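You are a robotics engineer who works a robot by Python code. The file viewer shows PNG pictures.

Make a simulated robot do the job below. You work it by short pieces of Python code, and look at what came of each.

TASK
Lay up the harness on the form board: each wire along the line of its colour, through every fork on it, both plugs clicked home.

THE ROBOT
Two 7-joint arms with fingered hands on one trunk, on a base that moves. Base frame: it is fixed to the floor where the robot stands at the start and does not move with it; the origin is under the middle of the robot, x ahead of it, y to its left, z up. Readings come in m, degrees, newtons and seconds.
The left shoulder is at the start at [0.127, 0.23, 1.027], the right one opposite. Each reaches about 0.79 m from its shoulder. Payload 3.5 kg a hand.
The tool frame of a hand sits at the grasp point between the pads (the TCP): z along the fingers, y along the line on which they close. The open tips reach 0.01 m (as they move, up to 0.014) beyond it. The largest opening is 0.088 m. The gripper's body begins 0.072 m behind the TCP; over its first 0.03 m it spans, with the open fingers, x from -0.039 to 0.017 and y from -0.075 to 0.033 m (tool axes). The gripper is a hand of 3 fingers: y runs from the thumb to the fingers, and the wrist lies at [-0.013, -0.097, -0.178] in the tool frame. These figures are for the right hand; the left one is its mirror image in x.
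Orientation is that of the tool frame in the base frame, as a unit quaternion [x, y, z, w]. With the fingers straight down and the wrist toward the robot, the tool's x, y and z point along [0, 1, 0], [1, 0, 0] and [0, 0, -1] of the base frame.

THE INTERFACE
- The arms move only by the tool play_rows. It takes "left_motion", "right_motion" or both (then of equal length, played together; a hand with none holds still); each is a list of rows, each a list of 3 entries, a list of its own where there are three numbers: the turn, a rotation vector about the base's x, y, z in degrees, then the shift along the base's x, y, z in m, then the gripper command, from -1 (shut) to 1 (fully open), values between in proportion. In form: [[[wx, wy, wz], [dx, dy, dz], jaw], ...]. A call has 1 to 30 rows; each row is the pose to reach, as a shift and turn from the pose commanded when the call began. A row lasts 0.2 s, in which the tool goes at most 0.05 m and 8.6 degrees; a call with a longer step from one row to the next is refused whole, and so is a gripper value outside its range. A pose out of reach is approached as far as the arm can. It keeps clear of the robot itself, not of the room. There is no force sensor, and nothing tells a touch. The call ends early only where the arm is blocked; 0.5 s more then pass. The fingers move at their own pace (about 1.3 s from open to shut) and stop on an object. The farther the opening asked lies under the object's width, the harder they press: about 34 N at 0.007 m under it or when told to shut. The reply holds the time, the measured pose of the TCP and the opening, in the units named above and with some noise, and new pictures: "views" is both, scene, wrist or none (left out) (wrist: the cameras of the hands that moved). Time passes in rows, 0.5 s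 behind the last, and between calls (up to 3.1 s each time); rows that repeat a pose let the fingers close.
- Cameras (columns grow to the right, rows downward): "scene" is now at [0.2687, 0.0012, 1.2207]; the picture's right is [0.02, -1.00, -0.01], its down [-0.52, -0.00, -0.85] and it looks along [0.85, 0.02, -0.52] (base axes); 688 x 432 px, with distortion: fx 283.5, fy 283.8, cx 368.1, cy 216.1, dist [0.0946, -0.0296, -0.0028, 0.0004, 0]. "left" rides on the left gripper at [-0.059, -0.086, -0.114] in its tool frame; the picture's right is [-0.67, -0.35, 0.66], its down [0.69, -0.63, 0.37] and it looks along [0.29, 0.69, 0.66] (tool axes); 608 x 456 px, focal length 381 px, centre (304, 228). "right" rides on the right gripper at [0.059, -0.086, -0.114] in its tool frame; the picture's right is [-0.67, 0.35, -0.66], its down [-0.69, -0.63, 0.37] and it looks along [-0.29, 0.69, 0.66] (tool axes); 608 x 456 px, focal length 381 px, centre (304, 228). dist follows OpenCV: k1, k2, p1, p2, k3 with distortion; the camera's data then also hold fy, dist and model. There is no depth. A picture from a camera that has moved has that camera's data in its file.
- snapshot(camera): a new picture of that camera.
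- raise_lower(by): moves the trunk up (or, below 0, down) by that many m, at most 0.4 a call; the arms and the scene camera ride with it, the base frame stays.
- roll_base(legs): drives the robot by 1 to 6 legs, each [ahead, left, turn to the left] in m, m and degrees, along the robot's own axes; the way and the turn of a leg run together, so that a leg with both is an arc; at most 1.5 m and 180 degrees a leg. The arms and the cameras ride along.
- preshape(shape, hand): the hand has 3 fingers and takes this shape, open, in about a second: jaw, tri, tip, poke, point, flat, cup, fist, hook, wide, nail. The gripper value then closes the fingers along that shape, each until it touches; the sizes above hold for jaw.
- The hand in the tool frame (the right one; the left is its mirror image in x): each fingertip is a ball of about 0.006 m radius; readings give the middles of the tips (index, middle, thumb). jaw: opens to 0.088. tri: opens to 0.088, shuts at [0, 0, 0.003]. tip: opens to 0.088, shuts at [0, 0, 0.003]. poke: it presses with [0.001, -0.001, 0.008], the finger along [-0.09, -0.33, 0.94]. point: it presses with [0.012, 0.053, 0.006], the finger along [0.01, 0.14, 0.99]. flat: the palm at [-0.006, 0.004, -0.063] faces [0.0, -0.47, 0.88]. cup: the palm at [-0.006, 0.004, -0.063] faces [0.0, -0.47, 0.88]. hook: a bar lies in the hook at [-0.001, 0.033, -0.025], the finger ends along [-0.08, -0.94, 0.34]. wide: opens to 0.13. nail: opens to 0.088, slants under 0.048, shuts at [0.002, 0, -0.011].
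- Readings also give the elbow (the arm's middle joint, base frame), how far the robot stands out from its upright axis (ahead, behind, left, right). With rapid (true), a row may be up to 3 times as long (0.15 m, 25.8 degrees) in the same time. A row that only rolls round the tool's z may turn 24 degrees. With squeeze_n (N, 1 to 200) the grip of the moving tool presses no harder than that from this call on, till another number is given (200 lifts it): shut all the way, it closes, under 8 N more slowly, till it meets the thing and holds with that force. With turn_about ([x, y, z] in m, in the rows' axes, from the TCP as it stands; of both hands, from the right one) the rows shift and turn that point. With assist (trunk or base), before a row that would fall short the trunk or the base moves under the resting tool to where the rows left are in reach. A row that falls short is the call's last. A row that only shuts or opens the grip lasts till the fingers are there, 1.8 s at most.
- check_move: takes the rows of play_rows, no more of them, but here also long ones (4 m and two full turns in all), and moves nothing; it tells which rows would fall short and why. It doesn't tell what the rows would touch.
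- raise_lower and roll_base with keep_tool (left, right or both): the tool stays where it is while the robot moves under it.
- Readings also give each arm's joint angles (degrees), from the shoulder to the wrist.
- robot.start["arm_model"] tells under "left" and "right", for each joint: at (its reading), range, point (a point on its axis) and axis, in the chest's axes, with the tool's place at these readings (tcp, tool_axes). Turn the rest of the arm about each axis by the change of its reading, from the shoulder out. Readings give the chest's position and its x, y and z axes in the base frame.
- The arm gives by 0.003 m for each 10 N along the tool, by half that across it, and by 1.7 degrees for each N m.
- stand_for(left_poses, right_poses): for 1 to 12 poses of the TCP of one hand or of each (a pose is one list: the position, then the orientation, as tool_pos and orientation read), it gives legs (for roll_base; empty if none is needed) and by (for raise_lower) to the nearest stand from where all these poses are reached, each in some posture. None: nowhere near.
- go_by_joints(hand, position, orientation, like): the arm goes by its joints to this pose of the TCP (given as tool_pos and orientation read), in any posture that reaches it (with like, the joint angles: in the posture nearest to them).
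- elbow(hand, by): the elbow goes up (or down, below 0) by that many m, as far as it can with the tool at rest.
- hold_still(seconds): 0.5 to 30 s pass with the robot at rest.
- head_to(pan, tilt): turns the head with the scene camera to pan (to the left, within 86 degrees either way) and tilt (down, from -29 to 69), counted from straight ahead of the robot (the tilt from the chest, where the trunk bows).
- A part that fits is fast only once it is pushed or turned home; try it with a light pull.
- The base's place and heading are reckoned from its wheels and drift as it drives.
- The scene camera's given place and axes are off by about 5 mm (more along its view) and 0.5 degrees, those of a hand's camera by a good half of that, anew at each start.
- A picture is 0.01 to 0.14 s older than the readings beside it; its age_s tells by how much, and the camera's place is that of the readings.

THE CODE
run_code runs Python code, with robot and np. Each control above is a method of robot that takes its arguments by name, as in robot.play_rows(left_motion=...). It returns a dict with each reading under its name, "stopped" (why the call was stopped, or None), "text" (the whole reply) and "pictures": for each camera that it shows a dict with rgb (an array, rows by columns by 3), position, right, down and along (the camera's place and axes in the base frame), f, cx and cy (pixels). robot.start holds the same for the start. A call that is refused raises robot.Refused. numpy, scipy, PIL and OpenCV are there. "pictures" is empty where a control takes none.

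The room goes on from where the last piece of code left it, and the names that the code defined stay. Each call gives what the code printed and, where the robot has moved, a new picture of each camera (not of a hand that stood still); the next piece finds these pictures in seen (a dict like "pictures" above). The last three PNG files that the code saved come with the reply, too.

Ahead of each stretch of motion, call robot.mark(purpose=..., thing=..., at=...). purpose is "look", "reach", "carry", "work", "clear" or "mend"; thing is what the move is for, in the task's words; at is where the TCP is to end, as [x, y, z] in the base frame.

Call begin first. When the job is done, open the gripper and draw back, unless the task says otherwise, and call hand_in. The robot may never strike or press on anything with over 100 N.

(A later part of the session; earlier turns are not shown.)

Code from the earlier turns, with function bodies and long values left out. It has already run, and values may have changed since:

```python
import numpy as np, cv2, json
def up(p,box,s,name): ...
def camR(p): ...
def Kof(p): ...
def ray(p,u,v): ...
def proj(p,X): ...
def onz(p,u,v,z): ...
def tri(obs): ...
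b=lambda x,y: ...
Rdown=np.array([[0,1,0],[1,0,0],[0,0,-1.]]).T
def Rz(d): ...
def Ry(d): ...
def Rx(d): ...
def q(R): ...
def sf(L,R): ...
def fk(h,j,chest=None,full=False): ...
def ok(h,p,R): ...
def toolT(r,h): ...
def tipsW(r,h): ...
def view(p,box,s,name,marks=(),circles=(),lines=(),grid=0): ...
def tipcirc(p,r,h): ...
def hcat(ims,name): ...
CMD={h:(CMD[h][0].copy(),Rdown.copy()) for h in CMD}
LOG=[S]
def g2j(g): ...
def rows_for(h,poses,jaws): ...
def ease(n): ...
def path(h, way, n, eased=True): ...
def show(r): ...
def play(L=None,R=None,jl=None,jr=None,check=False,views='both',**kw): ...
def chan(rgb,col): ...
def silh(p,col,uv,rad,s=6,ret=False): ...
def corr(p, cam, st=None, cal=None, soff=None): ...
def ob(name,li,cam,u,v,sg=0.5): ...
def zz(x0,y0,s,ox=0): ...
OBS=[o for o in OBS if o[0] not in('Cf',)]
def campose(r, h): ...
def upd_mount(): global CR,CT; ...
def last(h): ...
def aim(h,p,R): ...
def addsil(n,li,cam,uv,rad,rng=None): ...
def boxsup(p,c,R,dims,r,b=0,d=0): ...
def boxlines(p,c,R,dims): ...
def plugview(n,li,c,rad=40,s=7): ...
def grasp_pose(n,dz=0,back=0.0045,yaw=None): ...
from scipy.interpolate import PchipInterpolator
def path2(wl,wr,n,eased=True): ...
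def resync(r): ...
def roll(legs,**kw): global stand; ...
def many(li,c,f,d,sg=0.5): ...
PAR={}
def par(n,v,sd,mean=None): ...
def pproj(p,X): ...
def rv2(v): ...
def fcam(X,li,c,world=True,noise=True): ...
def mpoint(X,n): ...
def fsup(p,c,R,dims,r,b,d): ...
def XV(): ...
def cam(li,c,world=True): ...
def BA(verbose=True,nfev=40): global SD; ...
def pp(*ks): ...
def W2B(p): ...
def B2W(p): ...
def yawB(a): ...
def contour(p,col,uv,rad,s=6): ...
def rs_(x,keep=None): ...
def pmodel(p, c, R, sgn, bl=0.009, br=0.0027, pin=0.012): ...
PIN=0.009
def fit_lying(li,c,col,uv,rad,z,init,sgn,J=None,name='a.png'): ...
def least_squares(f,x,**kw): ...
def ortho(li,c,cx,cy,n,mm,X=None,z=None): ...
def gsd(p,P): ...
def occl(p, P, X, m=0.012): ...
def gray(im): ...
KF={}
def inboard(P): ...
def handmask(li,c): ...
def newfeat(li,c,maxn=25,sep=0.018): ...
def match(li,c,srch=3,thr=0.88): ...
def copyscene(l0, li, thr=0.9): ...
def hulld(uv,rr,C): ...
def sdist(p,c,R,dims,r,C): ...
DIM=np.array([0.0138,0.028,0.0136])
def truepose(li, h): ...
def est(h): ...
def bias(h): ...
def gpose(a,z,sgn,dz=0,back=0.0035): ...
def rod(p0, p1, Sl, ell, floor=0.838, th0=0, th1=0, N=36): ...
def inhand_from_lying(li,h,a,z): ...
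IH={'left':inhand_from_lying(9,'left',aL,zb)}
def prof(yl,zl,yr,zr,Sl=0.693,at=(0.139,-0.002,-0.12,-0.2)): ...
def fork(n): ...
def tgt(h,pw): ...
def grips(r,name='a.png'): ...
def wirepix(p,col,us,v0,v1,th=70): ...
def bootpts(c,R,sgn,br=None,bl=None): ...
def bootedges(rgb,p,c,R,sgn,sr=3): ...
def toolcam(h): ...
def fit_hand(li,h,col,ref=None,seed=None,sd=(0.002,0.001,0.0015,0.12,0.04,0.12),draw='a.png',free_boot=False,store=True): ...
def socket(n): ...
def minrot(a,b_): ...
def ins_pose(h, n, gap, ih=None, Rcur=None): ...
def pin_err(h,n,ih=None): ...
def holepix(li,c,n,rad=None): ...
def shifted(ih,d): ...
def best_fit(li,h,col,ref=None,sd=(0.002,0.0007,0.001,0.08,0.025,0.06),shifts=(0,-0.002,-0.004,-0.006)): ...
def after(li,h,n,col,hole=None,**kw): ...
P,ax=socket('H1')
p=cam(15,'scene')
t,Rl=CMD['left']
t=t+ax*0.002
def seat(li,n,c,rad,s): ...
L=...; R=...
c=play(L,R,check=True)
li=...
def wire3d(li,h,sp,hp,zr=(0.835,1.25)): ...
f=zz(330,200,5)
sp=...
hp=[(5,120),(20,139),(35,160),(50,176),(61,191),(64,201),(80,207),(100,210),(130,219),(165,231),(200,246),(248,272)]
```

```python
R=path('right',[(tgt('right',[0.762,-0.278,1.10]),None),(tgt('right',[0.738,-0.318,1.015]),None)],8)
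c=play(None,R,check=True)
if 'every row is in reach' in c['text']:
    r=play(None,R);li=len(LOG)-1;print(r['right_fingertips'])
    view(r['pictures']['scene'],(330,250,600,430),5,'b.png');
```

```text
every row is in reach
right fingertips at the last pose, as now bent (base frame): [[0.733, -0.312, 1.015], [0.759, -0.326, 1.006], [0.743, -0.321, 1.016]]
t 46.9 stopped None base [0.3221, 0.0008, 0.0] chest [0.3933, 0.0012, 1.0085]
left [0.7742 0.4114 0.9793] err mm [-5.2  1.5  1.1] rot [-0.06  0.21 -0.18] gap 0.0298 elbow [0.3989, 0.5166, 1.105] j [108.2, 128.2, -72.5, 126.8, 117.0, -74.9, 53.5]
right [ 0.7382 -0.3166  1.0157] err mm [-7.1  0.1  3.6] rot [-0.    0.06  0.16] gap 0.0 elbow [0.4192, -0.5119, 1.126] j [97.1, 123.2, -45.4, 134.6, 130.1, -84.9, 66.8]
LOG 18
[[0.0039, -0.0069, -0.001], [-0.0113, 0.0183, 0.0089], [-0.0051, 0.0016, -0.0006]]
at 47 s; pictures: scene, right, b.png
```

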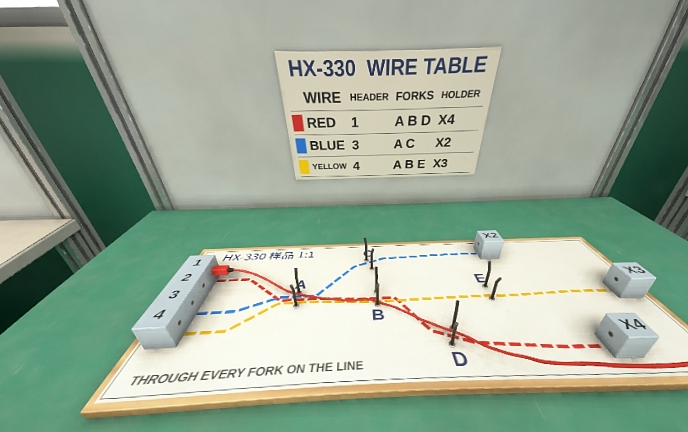

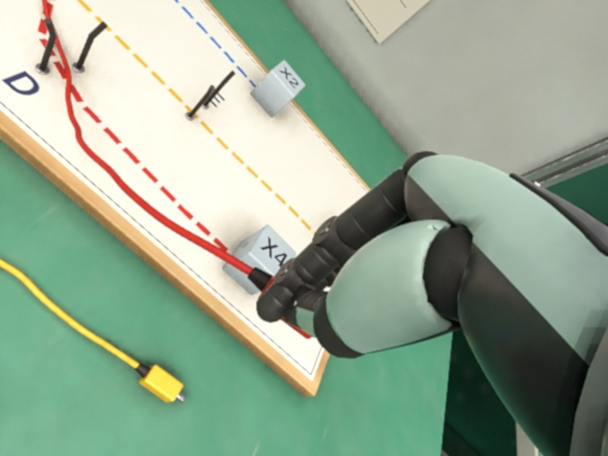

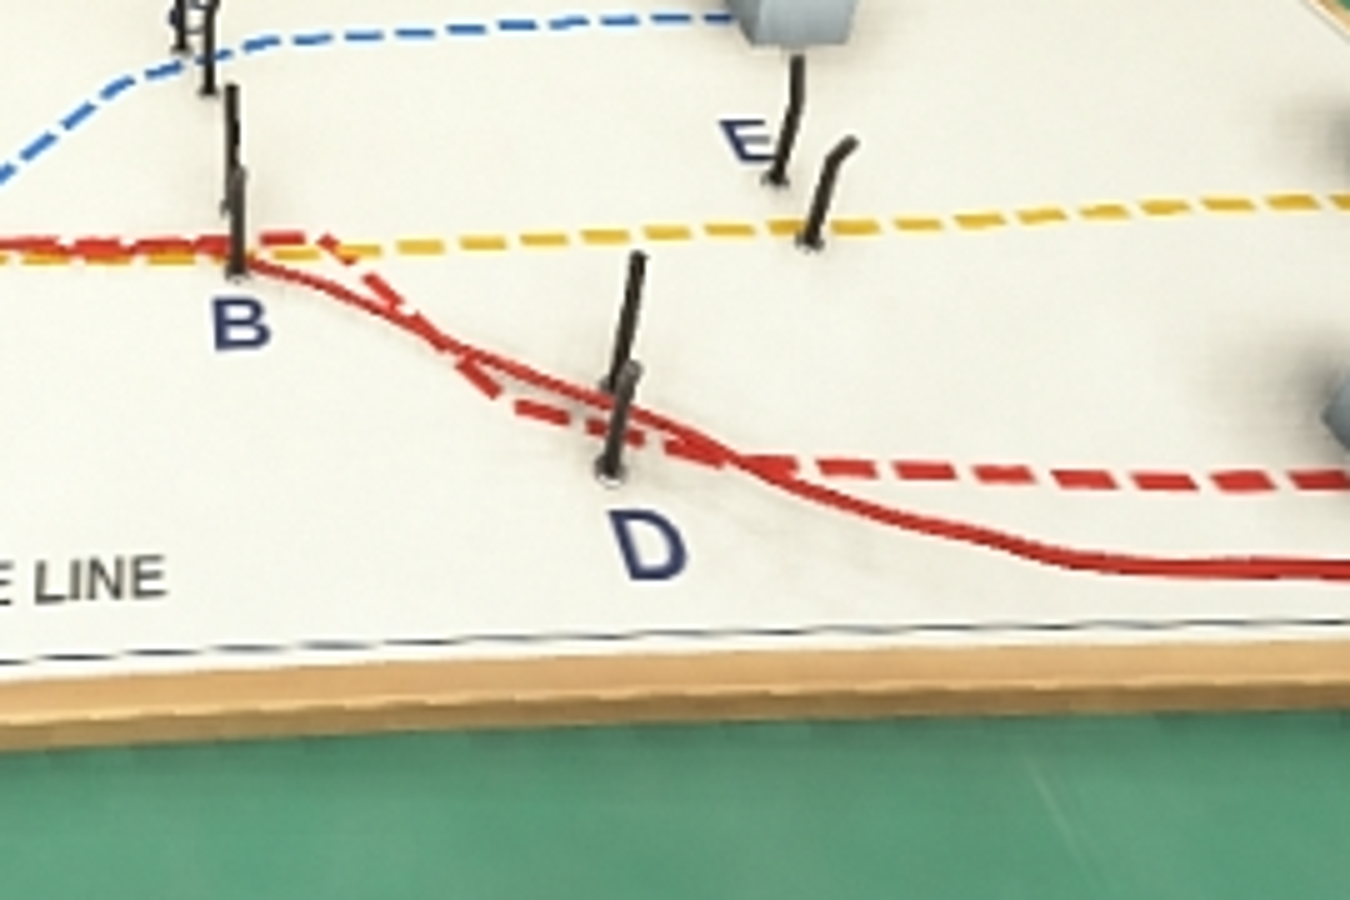

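```python
zb=PAR['zb'][0][0]
e=tgt('right',[0.864,-0.272,zb+0.019])
robot.mark(purpose='mend',thing='right plug of the red wire, rolled in the grip',at=[float(v) for v in e])
R=path('right',[(tgt('right',[0.80,-0.292,0.965]),None),(tgt('right',[0.888,-0.276,0.915]),None),(e,None)],12)
c=play(None,R,check=True)
if 'every row is in reach' in c['text']:
    r=play(None,R);li=len(LOG)-1;print(r['right_fingertips'])
    view(r['pictures']['scene'],(330,250,660,430),4.5,'b.png');
```

```text
every row is in reach
right fingertips at the last pose, as now bent (base frame): [[0.86, -0.266, 0.856], [0.886, -0.28, 0.846], [0.869, -0.275, 0.856]]
t 50.3 stopped None base [0.322, 0.0008, 0.0] chest [0.3931, 0.0022, 1.0112]
left [0.7738 0.4115 0.9794] err mm [-5.6  1.6  1.2] rot [-0.06  0.21 -0.18] gap 0.0298 elbow [0.4001, 0.5173, 1.1075] j [108.1, 128.2, -72.7, 127.0, 116.7, -74.6, 53.5]
right [ 0.8681 -0.2699  0.8554] err mm [-3.7  1.   3. ] rot [ 0.08 -0.02 -0.  ] gap 0.0 elbow [0.5822, -0.5074, 1.046] j [78.8, 90.3, -54.5, 124.9, 87.0, -77.2, 81.1]
LOG 19
[[0.0039, -0.0069, -0.001], [-0.0113, 0.0183, 0.0089], [-0.0051, 0.0016, -0.0006]]
at 50 s; pictures: scene, right, b.png
```

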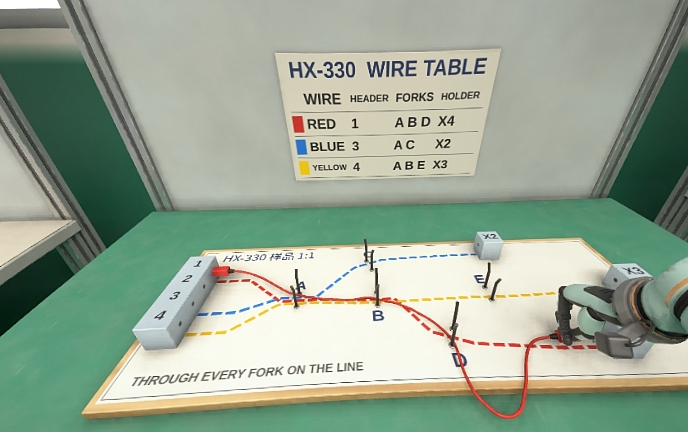

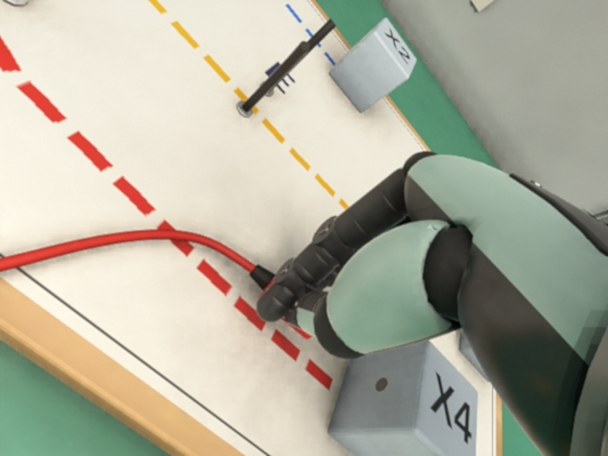

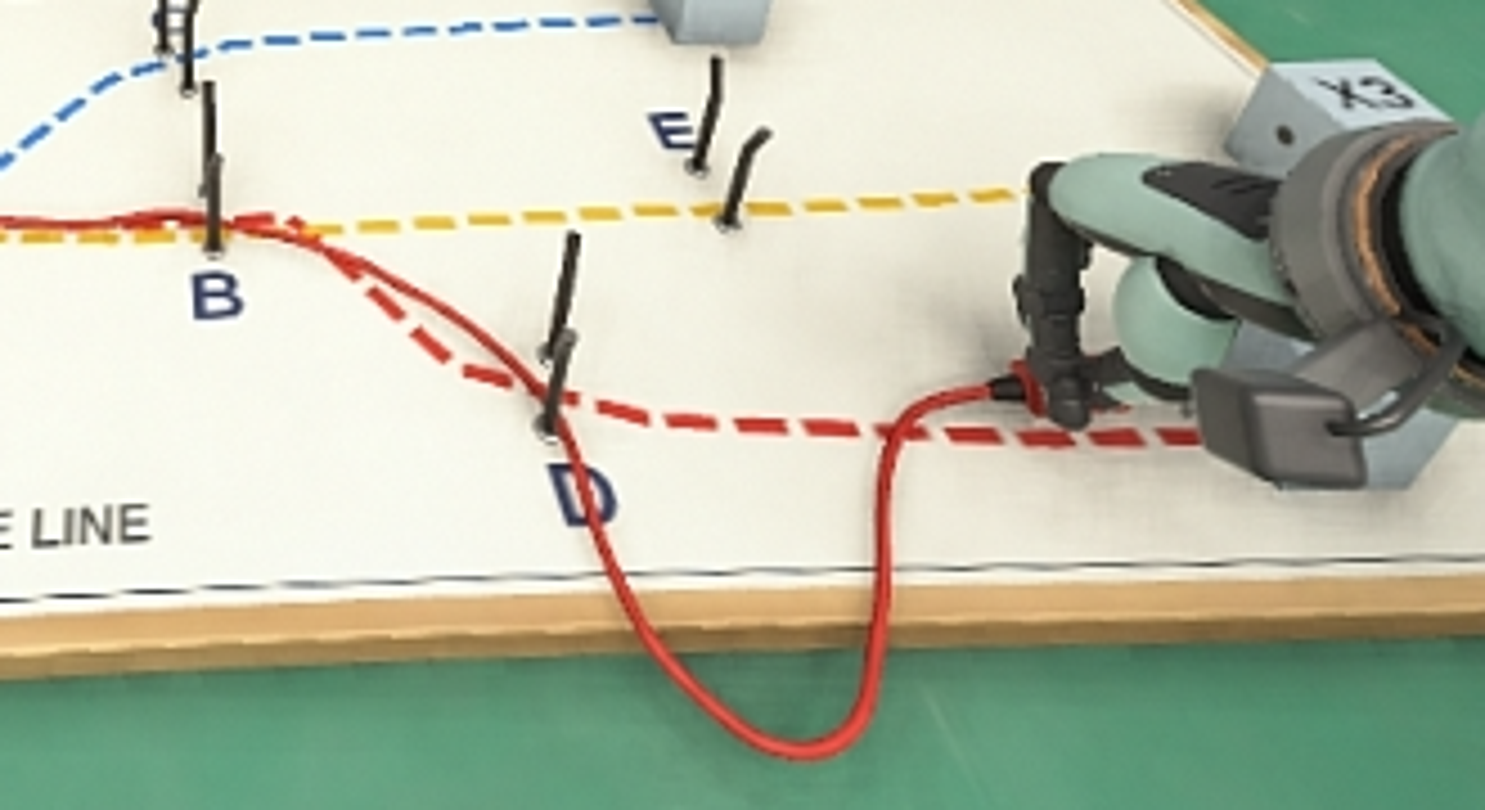

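```python
t,Rr=CMD['right']
R=[(t,Rr),(t+[0.001,0,0.003],Rr),(t+[0.001,0,0.008],Rr),(t+[0.001,0,0.013],Rr),(t+[0.001,0,0.016],Rr)]
r=play(None,R,None,[g2j(0.016),g2j(0.024),g2j(0.032),g2j(0.034),g2j(0.034)],squeeze_n=12);li=len(LOG)-1
ob('X4h',19,'right',*holepix(19,'right','X4'),sg=0.3)
for l in(17,18,19,20): match(l,'right')
newfeat(19,'right',10,0.012)
for l in(18,20,17,8,5): match(l,'right')
match(20,'scene');BA();pp('hz','zb','X4','calright')
hcat([view(r['pictures']['right'],(190,240,350,400),5,None),view(r['pictures']['scene'],(520,295,620,375),9,None)],'a.png')
```

```text
t 52.9 stopped None base [0.322, 0.0008, 0.0] chest [0.3935, 0.0014, 1.0107]
left [0.7742 0.4115 0.9793] err mm [-5.2  1.6  1.1] rot [-0.06  0.21 -0.18] gap 0.0298 elbow [0.4001, 0.5173, 1.1075] j [108.2, 128.3, -72.7, 127.0, 116.8, -74.6, 53.5]
right [ 0.8675 -0.269   0.8697] err mm [-5.3  1.9  1.3] rot [ 0.08  0.14 -0.  ] gap 0.0379 elbow [0.5797, -0.5057, 1.0502] j [80.6, 90.8, -53.8, 124.4, 90.2, -78.9, 80.4]
LOG 20
X4 hole [380.9848 384.1425] pred 376.8303480203218 384.4027445249037 area 117.9375 major 6.367366371607121
match 17 right 16 [-0.6 -0.7] [0.1 0.2]
match 18 right 14 [-0.1  0.1] [0.2 0.1]
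match 19 right 6 [ 1.8 -1.5] [0.2 0.2]
match 20 right 5 [ 0.1 -0.1] [0.1 0.1]
match 18 right 1 [-2.3  1.3] [0. 0.]
match 20 right 1 [-2.1  0.9] [0. 0.]
match 17 right 0  
match 8 right 0  
match 5 right 1 [-2.1  1.2] [0. 0.]
match 20 scene 30 [-0.1 -0.1] [0.2 0.3]
cost 251.2 n 2850 it 4
[(('k41', 8, 'scene'), 3.0), (('k41', 10, 'scene'), 2.3), (('k41', 11, 'scene'), 2.3), (('k41', 16, 'scene'), 2.3), (('k41', 20, 'scene'), 2.5), (('sil', 'rL', 0, 'scene'), 2.6), (('sil', 'rL', 1, 'left'), 2.3), (('sil', 'rR', 2, 'right'), 3.3), (('sil', 'rL', 2, 'left'), 3.3), (('prior', 'v1left'), 2.2), (('prior', 'v15left'), 2.8), (('prior', 'v19right'), 2.9)]
hz [0.8616] sd [0.0006]
zb [0.8366] sd [0.0006]
X4 [ 0.8668 -0.3271 -0.0017] sd [0.0009 0.0005 0.0034]
calright [0.0038 0.     0.0001 0.0022 0.0004 0.0031] sd [0.0004 0.0004 0.0008 0.001  0.0009 0.0008]
at 53 s; pictures: scene, right, a.png
```

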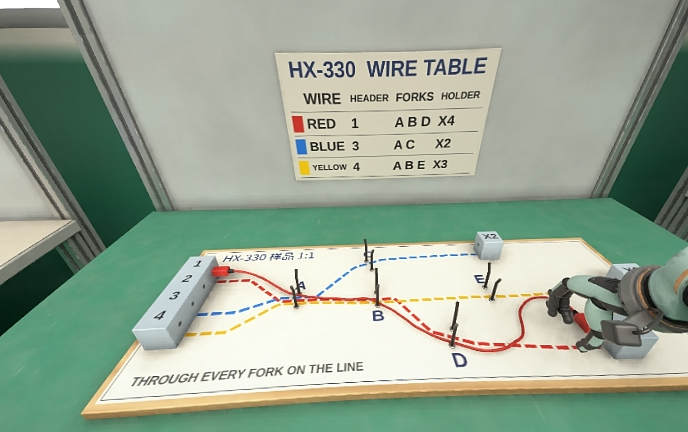

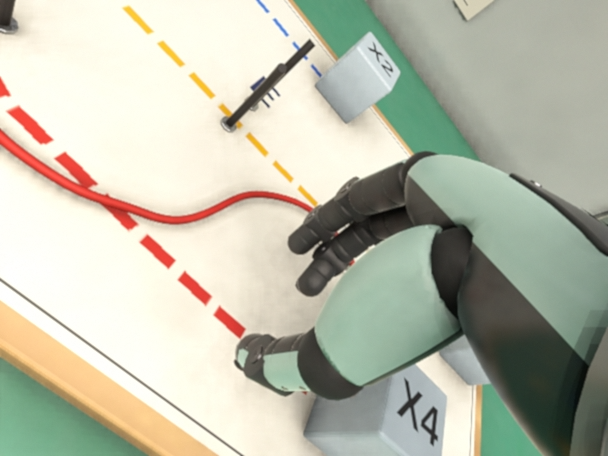

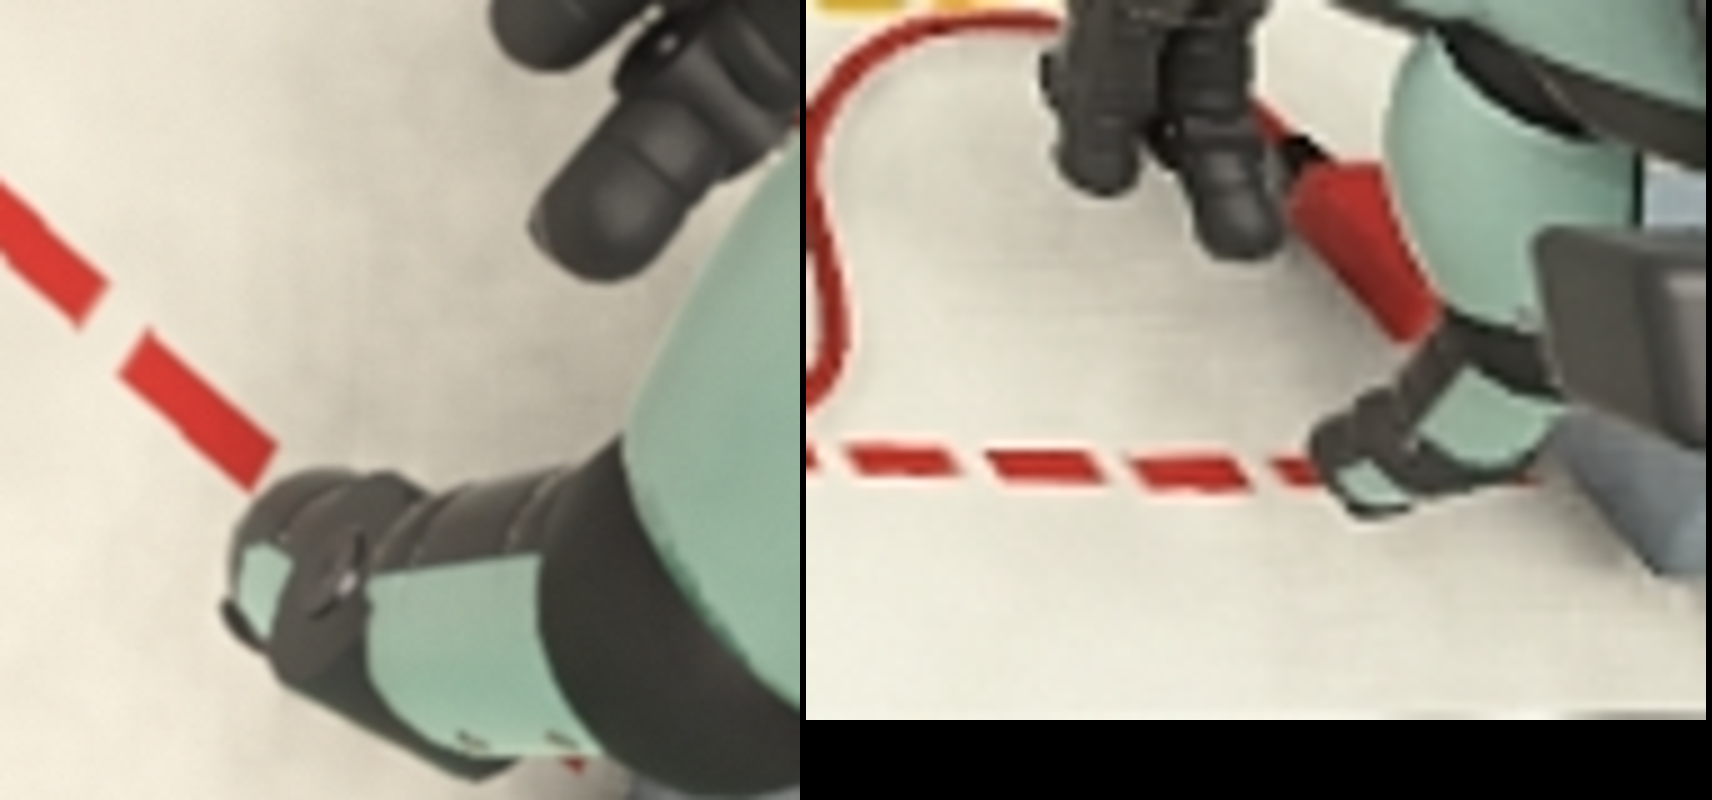

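```python
print(r['right_fingertips'])
s=robot.snapshot(camera='right')['pictures']['right']
hcat([view(r['pictures']['right'],(270,150,450,310),5,None),view(LOG[2]['pictures']['right'],(270,150,450,310),5,None)],'a.png')
zb=PAR['zb'][0][0];f=zz(520,295,9,806);pc=cam(20,'scene',False)
J_=onz(pc,*f(1283,143),zb+0.0068);c_=onz(pc,*f(1365,245),zb+0.0068);print(J_,c_,np.degrees(np.arctan2(-(J_-c_)[0],(J_-c_)[1])))
aR,im=fit_lying(20,'scene','r',f(1360,240),16,zb,[c_[0],c_[1],np.arctan2(-(J_-c_)[0],(J_-c_)[1])],-1,f(1283,143),name=None)
ls,ms=pmodel(pc,np.array([*aR[:2],zb+0.0068]),rv2([0,0,aR[2]]),-1,pin=PIN);view(pc,(550,295,620,355),14,'b.png',lines=ls,marks=ms);
```

```text
[[0.0047, 0.0295, 0.0032], [-0.0078, 0.0172, 0.0018], [0.0007, -0.0234, 0.0021]]
[ 0.9251 -0.3165  0.8434] [ 0.9035 -0.317   0.8434] -88.6710003694156
plug [ 0.9025 -0.3201] yaw -81.7 n 32 rms 0.17
at 53 s; pictures: a.png, b.png
```

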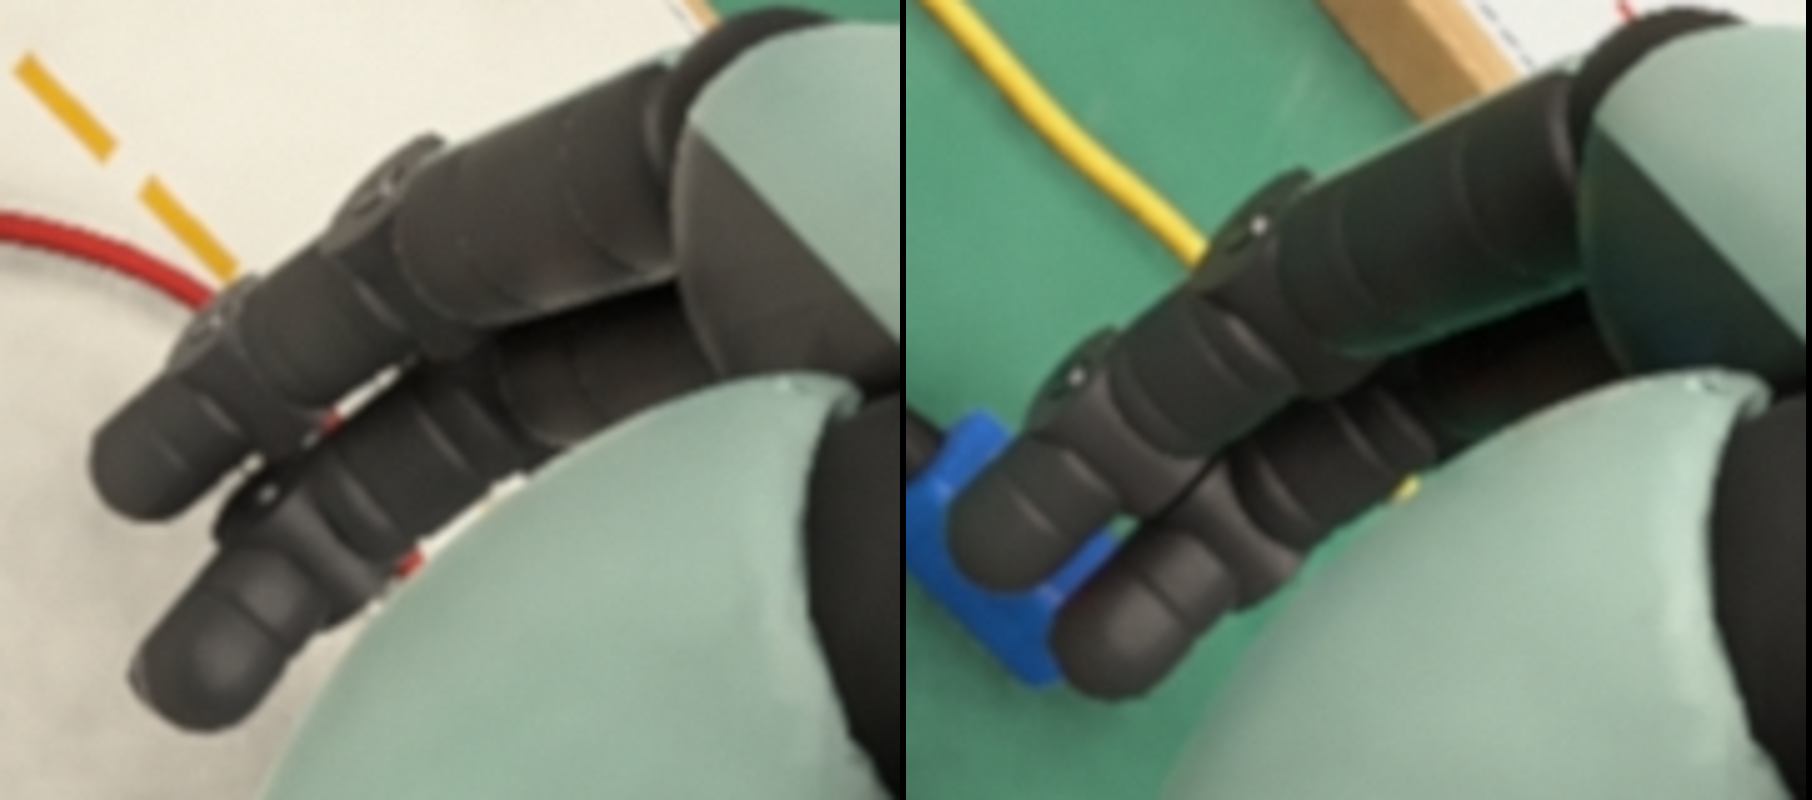

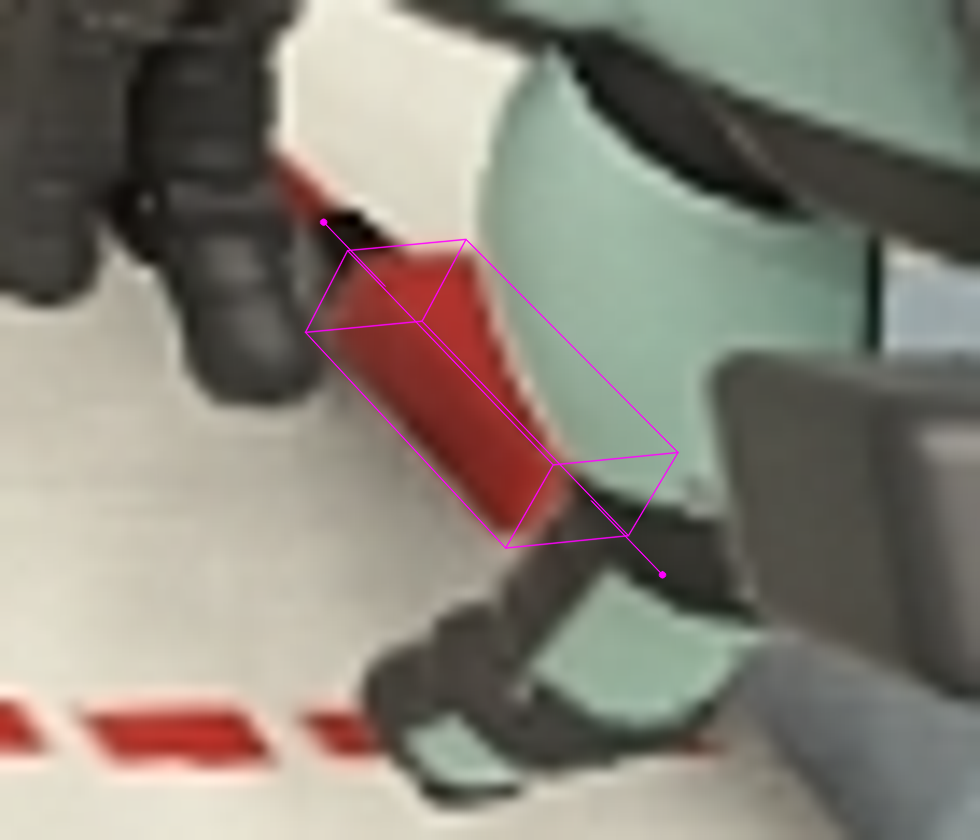

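```python
def gpose(a,z,sgn,dz=0,back=0.0045,lean=0,tilt=-2):
    Z=rv2([0,0,a[2]]);return np.array([a[0],a[1],z+0.0095+dz+0.005*np.sin(np.radians(lean))])-sgn*back*Z[:,1],Z@Rx(sgn*lean)@Ry(tilt)@Rdown
g=gpose(aR,zb,-1,lean=5);print(g[0],g[1][:,2])
g=aim('right',*g);t,Rr=CMD['right']
R=path('right',[(t+[0.004,0.003,0.035],Rz(-12)@Rr),(g[0]+[0.004,0,0.062],g[1])],14)
play(None,R+[(g[0]+[0,0,0.03],g[1]),g],check=True)
print([W2B(mpoint(XV(),'X4'+s)) for s in('flb','frb','nlb')],[W2B(mpoint(XV(),'X3'+s)) for s in('nlb',)])
```

```text
[ 0.9069 -0.3194  0.8465] [-0.0812 -0.0471 -0.9956]
every row is in reach
right fingertips at the last pose, as now bent (base frame): [[0.915, -0.347, 0.846], [0.901, -0.337, 0.848], [0.903, -0.296, 0.845]]
[array([ 0.8872, -0.3254,  0.8366]), array([ 0.8892, -0.3643,  0.8366]), array([ 0.8486, -0.3273,  0.8366])] [array([ 0.9583, -0.4115,  0.8366])]
at 53 s; pictures: scene
```

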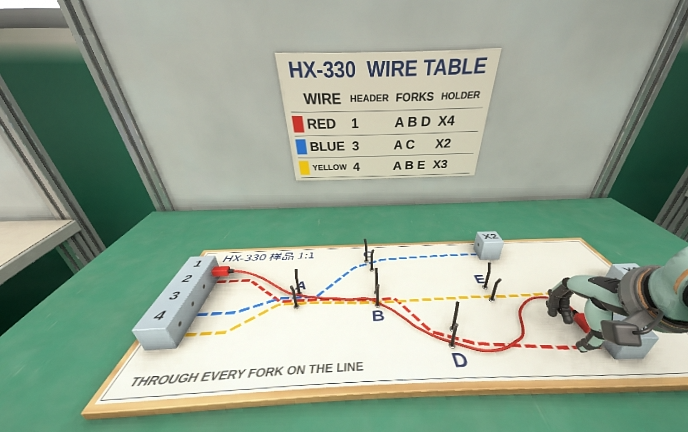

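```python
robot.mark(purpose='mend',thing='right plug of the red wire, new grip',at=[float(v) for v in g[0]])
jj=[g2j(x) for x in(0.04,0.048,0.055,0.06,0.06,0.055,0.05,0.044,0.038,0.033,0.03,0.03,0.03,0.03)]
r=play(None,R,None,jj);li=len(LOG)-1;print(r['right_fingertips'])
match(li,'right');match(li,'scene')
pc=cam(li,'right',False);u=proj(pc,[*aR[:2],zb+0.007]);ls,ms=pmodel(pc,np.array([*aR[:2],zb+0.0068]),rv2([0,0,aR[2]]),-1,pin=PIN);view(pc,(u[0]-90,u[1]-80,u[0]+90,u[1]+80),5,'a.png',lines=ls,marks=ms);print(u)
```

```text
t 56.1 stopped None base [0.3221, 0.0008, 0.0] chest [0.3951, 0.0009, 1.0063]
left [0.7739 0.4117 0.9794] err mm [-5.5  1.8  1.2] rot [-0.23  0.21 -0.18] gap 0.0298 elbow [0.4003, 0.5145, 1.1084] j [107.9, 128.7, -71.5, 126.9, 117.7, -75.1, 53.4]
right [ 0.9106 -0.3183  0.9109] err mm [-4.4  0.9  3.1] rot [-0.02  0.2   0.14] gap 0.0313 elbow [0.6746, -0.3997, 1.1369] j [128.7, 67.3, -105.8, 92.8, 134.0, -132.2, 172.7]
LOG 21
[[0.0054, 0.0208, 0.0025], [-0.0088, 0.0209, 0.0031], [0.0003, -0.0206, 0.0019]]
match 21 right 6 [1.3 1.4] [0.2 0.2]
match 21 scene 32 [-0.2 -0. ] [0.2 0.4]
[203.1628 333.7463]
at 56 s; pictures: scene, right, a.png
```

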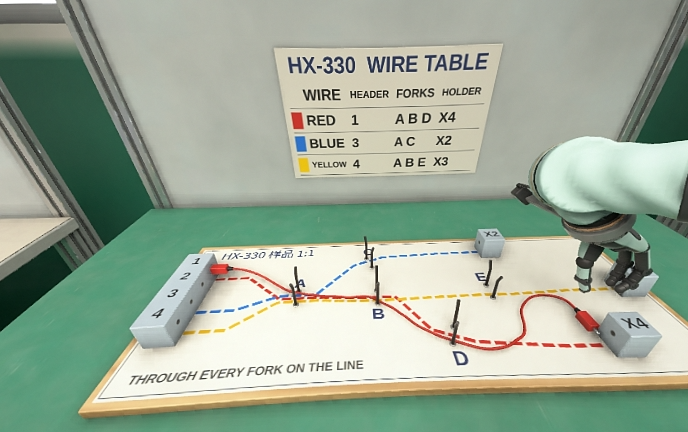

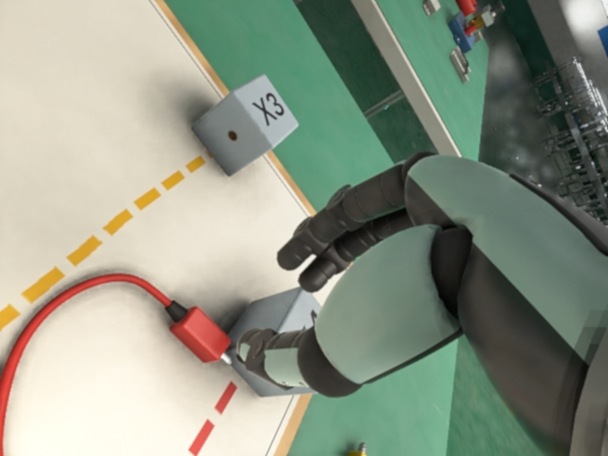

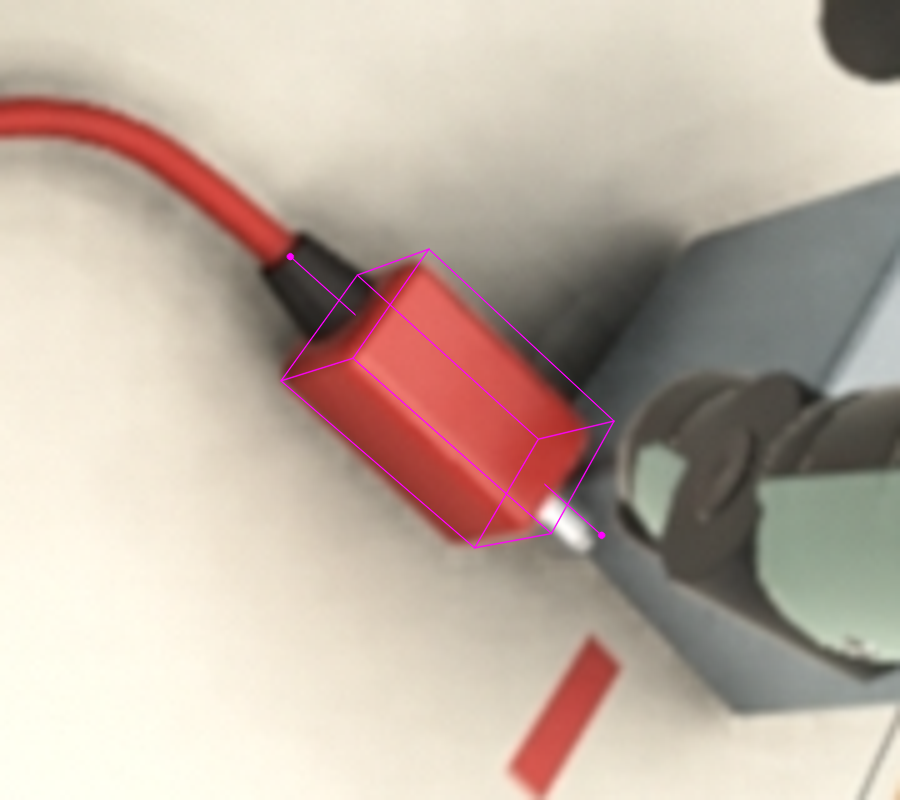

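```python
ob('X3h',21,'right',*holepix(21,'right','X3'),sg=0.3)
copyscene(6,21);ob('X4h',21,'scene',*holepix(21,'scene','X4'),sg=0.3)
OBS=[o for o in OBS if o[0]!='k41'];KF.pop('k41',None);KF['k41x']=(0,'left',-100.,-100.);par('pk41x',[5,5],0.05)
BA();pp('hz','zb','X4','X3','calright','v21right');zb=PAR['zb'][0][0]
aR,im=fit_lying(21,'right','r',(200,332),42,zb,aR,-1,None)
g=gpose(aR,zb,-1,lean=5);print(g[0],est('right')[0],bias('right')[0])
g=aim('right',*g);R=path('right',[(g[0]+[0.002,0,0.03],g[1]),g],6);play(None,R,check=True);
```

```text
X3 hole [232.2607 135.3674] pred 234.31171993386369 135.71843052504278 area 55.625 major 6.241395251278082
copied 38
X4 hole [612.3962 332.7794] pred 612.5987247194209 332.80981409702963 area 16.1875 major 8.848562392930544
cost 248.3 n 2986 it 3
[(('sil', 'rL', 0, 'scene'), 2.6), (('sil', 'rL', 1, 'left'), 2.3), (('sil', 'rR', 2, 'right'), 3.3), (('sil', 'rL', 2, 'left'), 3.2), (('prior', 'v15left'), 2.9), (('prior', 'v19right'), 3.0)]
hz [0.861] sd [0.0005]
zb [0.836] sd [0.0005]
X4 [ 0.8679 -0.3268 -0.0027] sd [0.0006 0.0005 0.0034]
X3 [ 0.9779 -0.4105 -0.0004] sd [0.0007 0.0005 0.0034]
calright [ 0.0039 -0.0002  0.0012  0.0012  0.0005  0.0034] sd [0.0004 0.0004 0.0005 0.0009 0.0009 0.0008]
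v21right [ 0.0001  0.      0.0005 -0.0005 -0.0001  0.0008] sd [0.0004 0.0004 0.0004 0.0011 0.0011 0.001 ]
plug [ 0.9032 -0.3201] yaw -84.0 n 120 rms 0.38
[ 0.9077 -0.3196  0.8459] [ 0.909  -0.3179  0.9103] [-0.0059  0.0013  0.0025]
every row is in reach
right fingertips at the last pose, as now bent (base frame): [[0.916, -0.34, 0.843], [0.902, -0.342, 0.844], [0.906, -0.299, 0.843]]
at 56 s; pictures: scene, a.png
```

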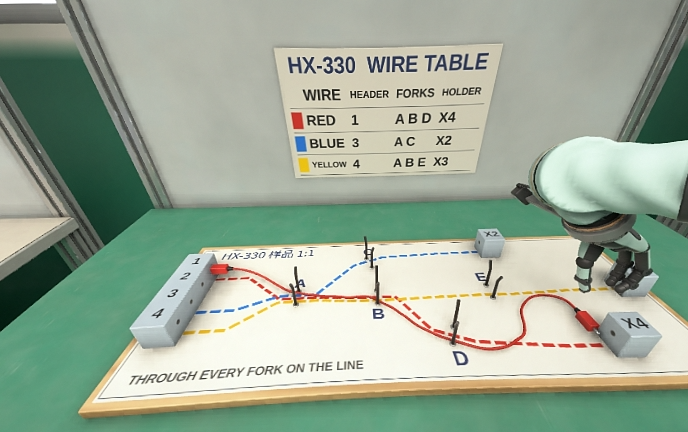

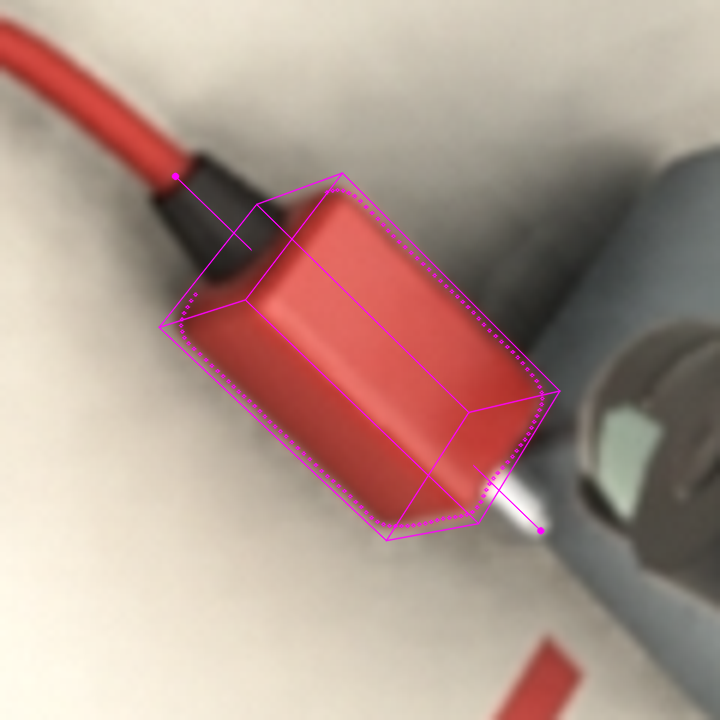

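```python
g=aim('right',*gpose(aR,zb,-1,lean=5,back=0.005));R=path('right',[(g[0]+[0.003,0,0.03],g[1]),g],6)
r=play(None,R+[g],None,[g2j(0.03)]*6+[-1],squeeze_n=10);li=len(LOG)-1;print(r['right_fingertips'])
match(li,'right');BA(False);print(est('right')[0])
aR,im=fit_lying(li,'right','r',(278,295),45,zb,aR,-1,None,name=None)
IH['right']=inhand_from_lying(li,'right',aR,zb);print(IH['right'])
o,im2=best_fit(li,'right','r',shifts=(0,));hcat([im,im2],'a.png')
```

```text
t 59.2 stopped None base [0.322, 0.0008, 0.0] chest [0.3944, 0.0018, 1.0086]
left [0.7743 0.4119 0.9789] err mm [-5.1  2.   0.7] rot [-0.23  0.21 -0.18] gap 0.0298 elbow [0.4016, 0.519, 1.105] j [107.7, 128.5, -71.8, 127.0, 117.3, -74.7, 53.4]
right [ 0.91   -0.3196  0.8464] err mm [-4.1  1.2  3. ] rot [-0.08 -0.16  0.19] gap 0.0105 elbow [0.6897, -0.3932, 1.119] j [124.0, 64.4, -110.9, 93.5, 126.2, -120.6, 172.7]
LOG 22
[[0.0047, 0.0082, 0.0031], [-0.0088, 0.009, 0.0033], [-0.0004, -0.0139, 0.0027]]
match 22 right 6 [ 0.1 -1.4] [0.5 0.4]
[ 0.9085 -0.3186  0.8455]
plug [ 0.9022 -0.3167] yaw -82.5 n 59 rms 0.23
(array([-0.0058, -0.0026,  0.0031]), array([[ 0.025 ,  0.9962, -0.0827],
       [ 0.999 , -0.022 ,  0.0364],
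       [ 0.0346, -0.0836, -0.996 ]]))
right shift mm [ 0.  -0.2 -0.2] roll,yaw,pitch [ 1.9  1.  -2.2] [] n 58 29 rms 0.58 
 centre [-0.0058 -0.0028  0.0029] axis [-0.9989  0.0024  0.0453] pin tip [-0.0288 -0.0028  0.0039] sd [0.2 0.6 0.7] fingers mid y -0.0026
at 59 s; pictures: scene, right, a.png
```

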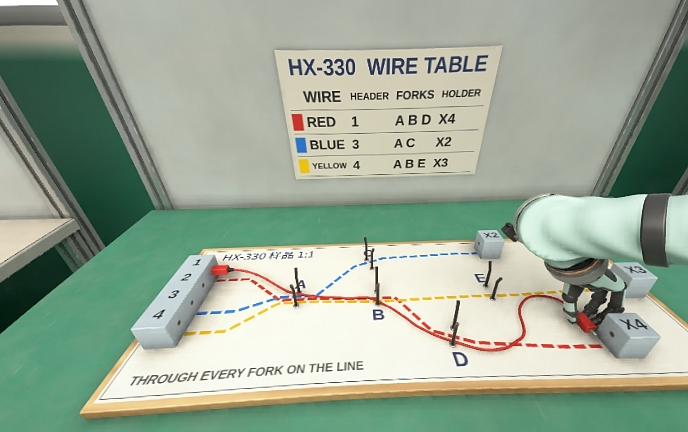

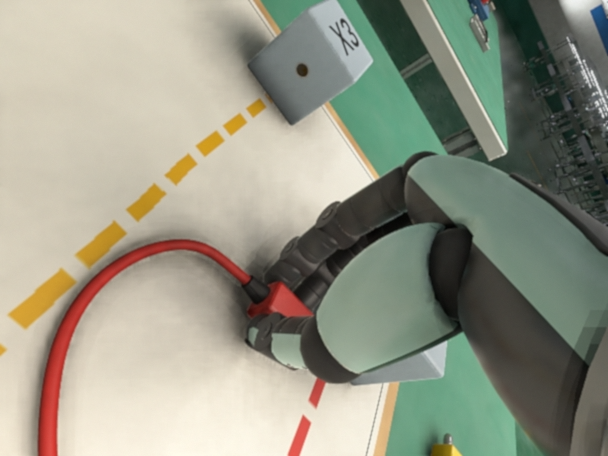

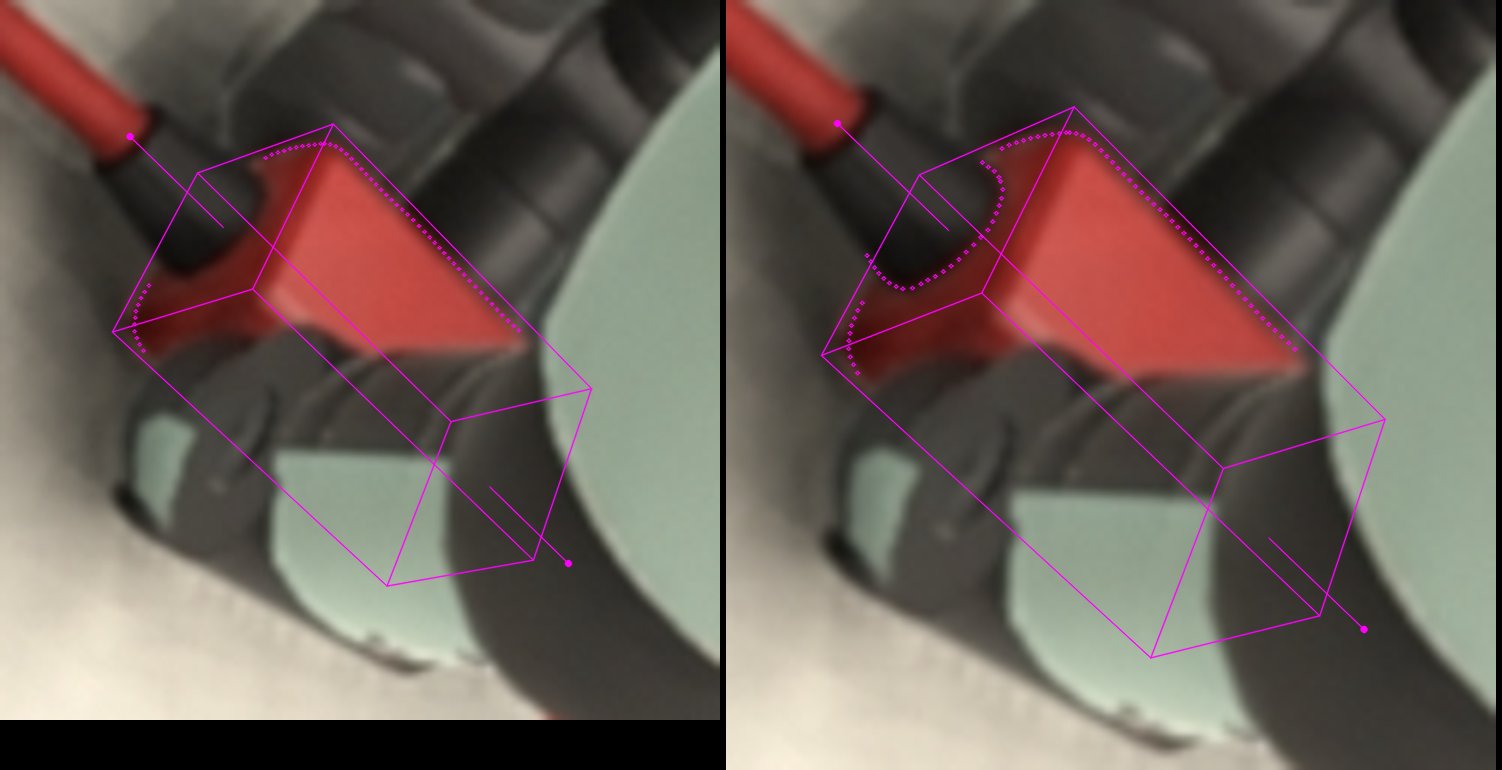

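```python
t,Rr=est('right');Rn=Rz(86)@Rr
g=ins_pose('right','X4',0.008,Rcur=Rn);print(g[0],g[1][:,2],socket('X4'));g=aim('right',*g)
R=path('right',[(tgt('right',[0.909,-0.312,0.856]),CMD['right'][1]),(tgt('right',[0.905,-0.288,0.864]),Rz(14)@CMD['right'][1]),g],16)
c=play(None,R,check=True)
if 'every row is in reach' in c['text']:
    robot.mark(purpose='carry',thing='red plug to holder X4',at=[float(v) for v in g[0]])
    r=play(None,R);li=len(LOG)-1;print(r['right_fingertips']);match(li,'scene')
    o=after(li,'right','X4','r',shifts=(0,-0.0015,0.0015))
```

```text
[ 0.8697 -0.2891  0.8638] [ 0.0388 -0.0819 -0.9959] (array([ 0.8689, -0.3262,  0.8612]), array([ 0.0511, -0.9987,  0.    ]))
every row is in reach
right fingertips at the last pose, as now bent (base frame): [[0.878, -0.285, 0.861], [0.88, -0.299, 0.862], [0.856, -0.291, 0.862]]
t 62.9 stopped None base [0.322, 0.0008, 0.0] chest [0.3939, 0.0013, 1.0087]
left [0.7742 0.4115 0.9792] err mm [-5.2  1.6  1. ] rot [-0.06  0.21 -0.18] gap 0.0298 elbow [0.4016, 0.519, 1.105] j [107.7, 128.4, -71.9, 126.9, 117.2, -74.7, 53.4]
right [ 0.8704 -0.2907  0.8632] err mm [-4.9  0.6  1.4] rot [-0.23  0.16 -0.25] gap 0.0094 elbow [0.5732, -0.4967, 1.0911] j [107.5, 94.7, -87.1, 126.1, 83.1, -72.1, 83.8]
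LOG 23
[[0.0047, 0.0082, 0.0031], [-0.0095, 0.0078, 0.0039], [0.0022, -0.014, 0.0021]]
match 23 scene 34 [-0.2 -0.2] [0.2 0.2]
match 23 right 6 [-0.6 -0.4] [0.1 0.1]
right shift mm [ 1.1 -0.4 -0.2] roll,yaw,pitch [-0.6  4.3 -0.6] [] n 58 59 rms 0.43 
 centre [-0.0047 -0.0031  0.0029] axis [-0.9959 -0.0518  0.0733] pin tip [-0.0276 -0.0042  0.0045] sd [0.2 0.5 0.6] fingers mid y -0.003
pin tip: depth -7.2 far -1.7 up 0.1 mm; axis far -4.6 up 0.6 deg
if unmoved in hand: pin tip: depth -5.9 far 0.4 up -0.2 mm; axis far -0.4 up 0.1 deg
[ 0.8704 -0.2912  0.8636] [ 0.8704 -0.2907  0.8632] bias [-0.0049  0.0001  0.0018]
at 63 s; pictures: scene, right, a.png
```

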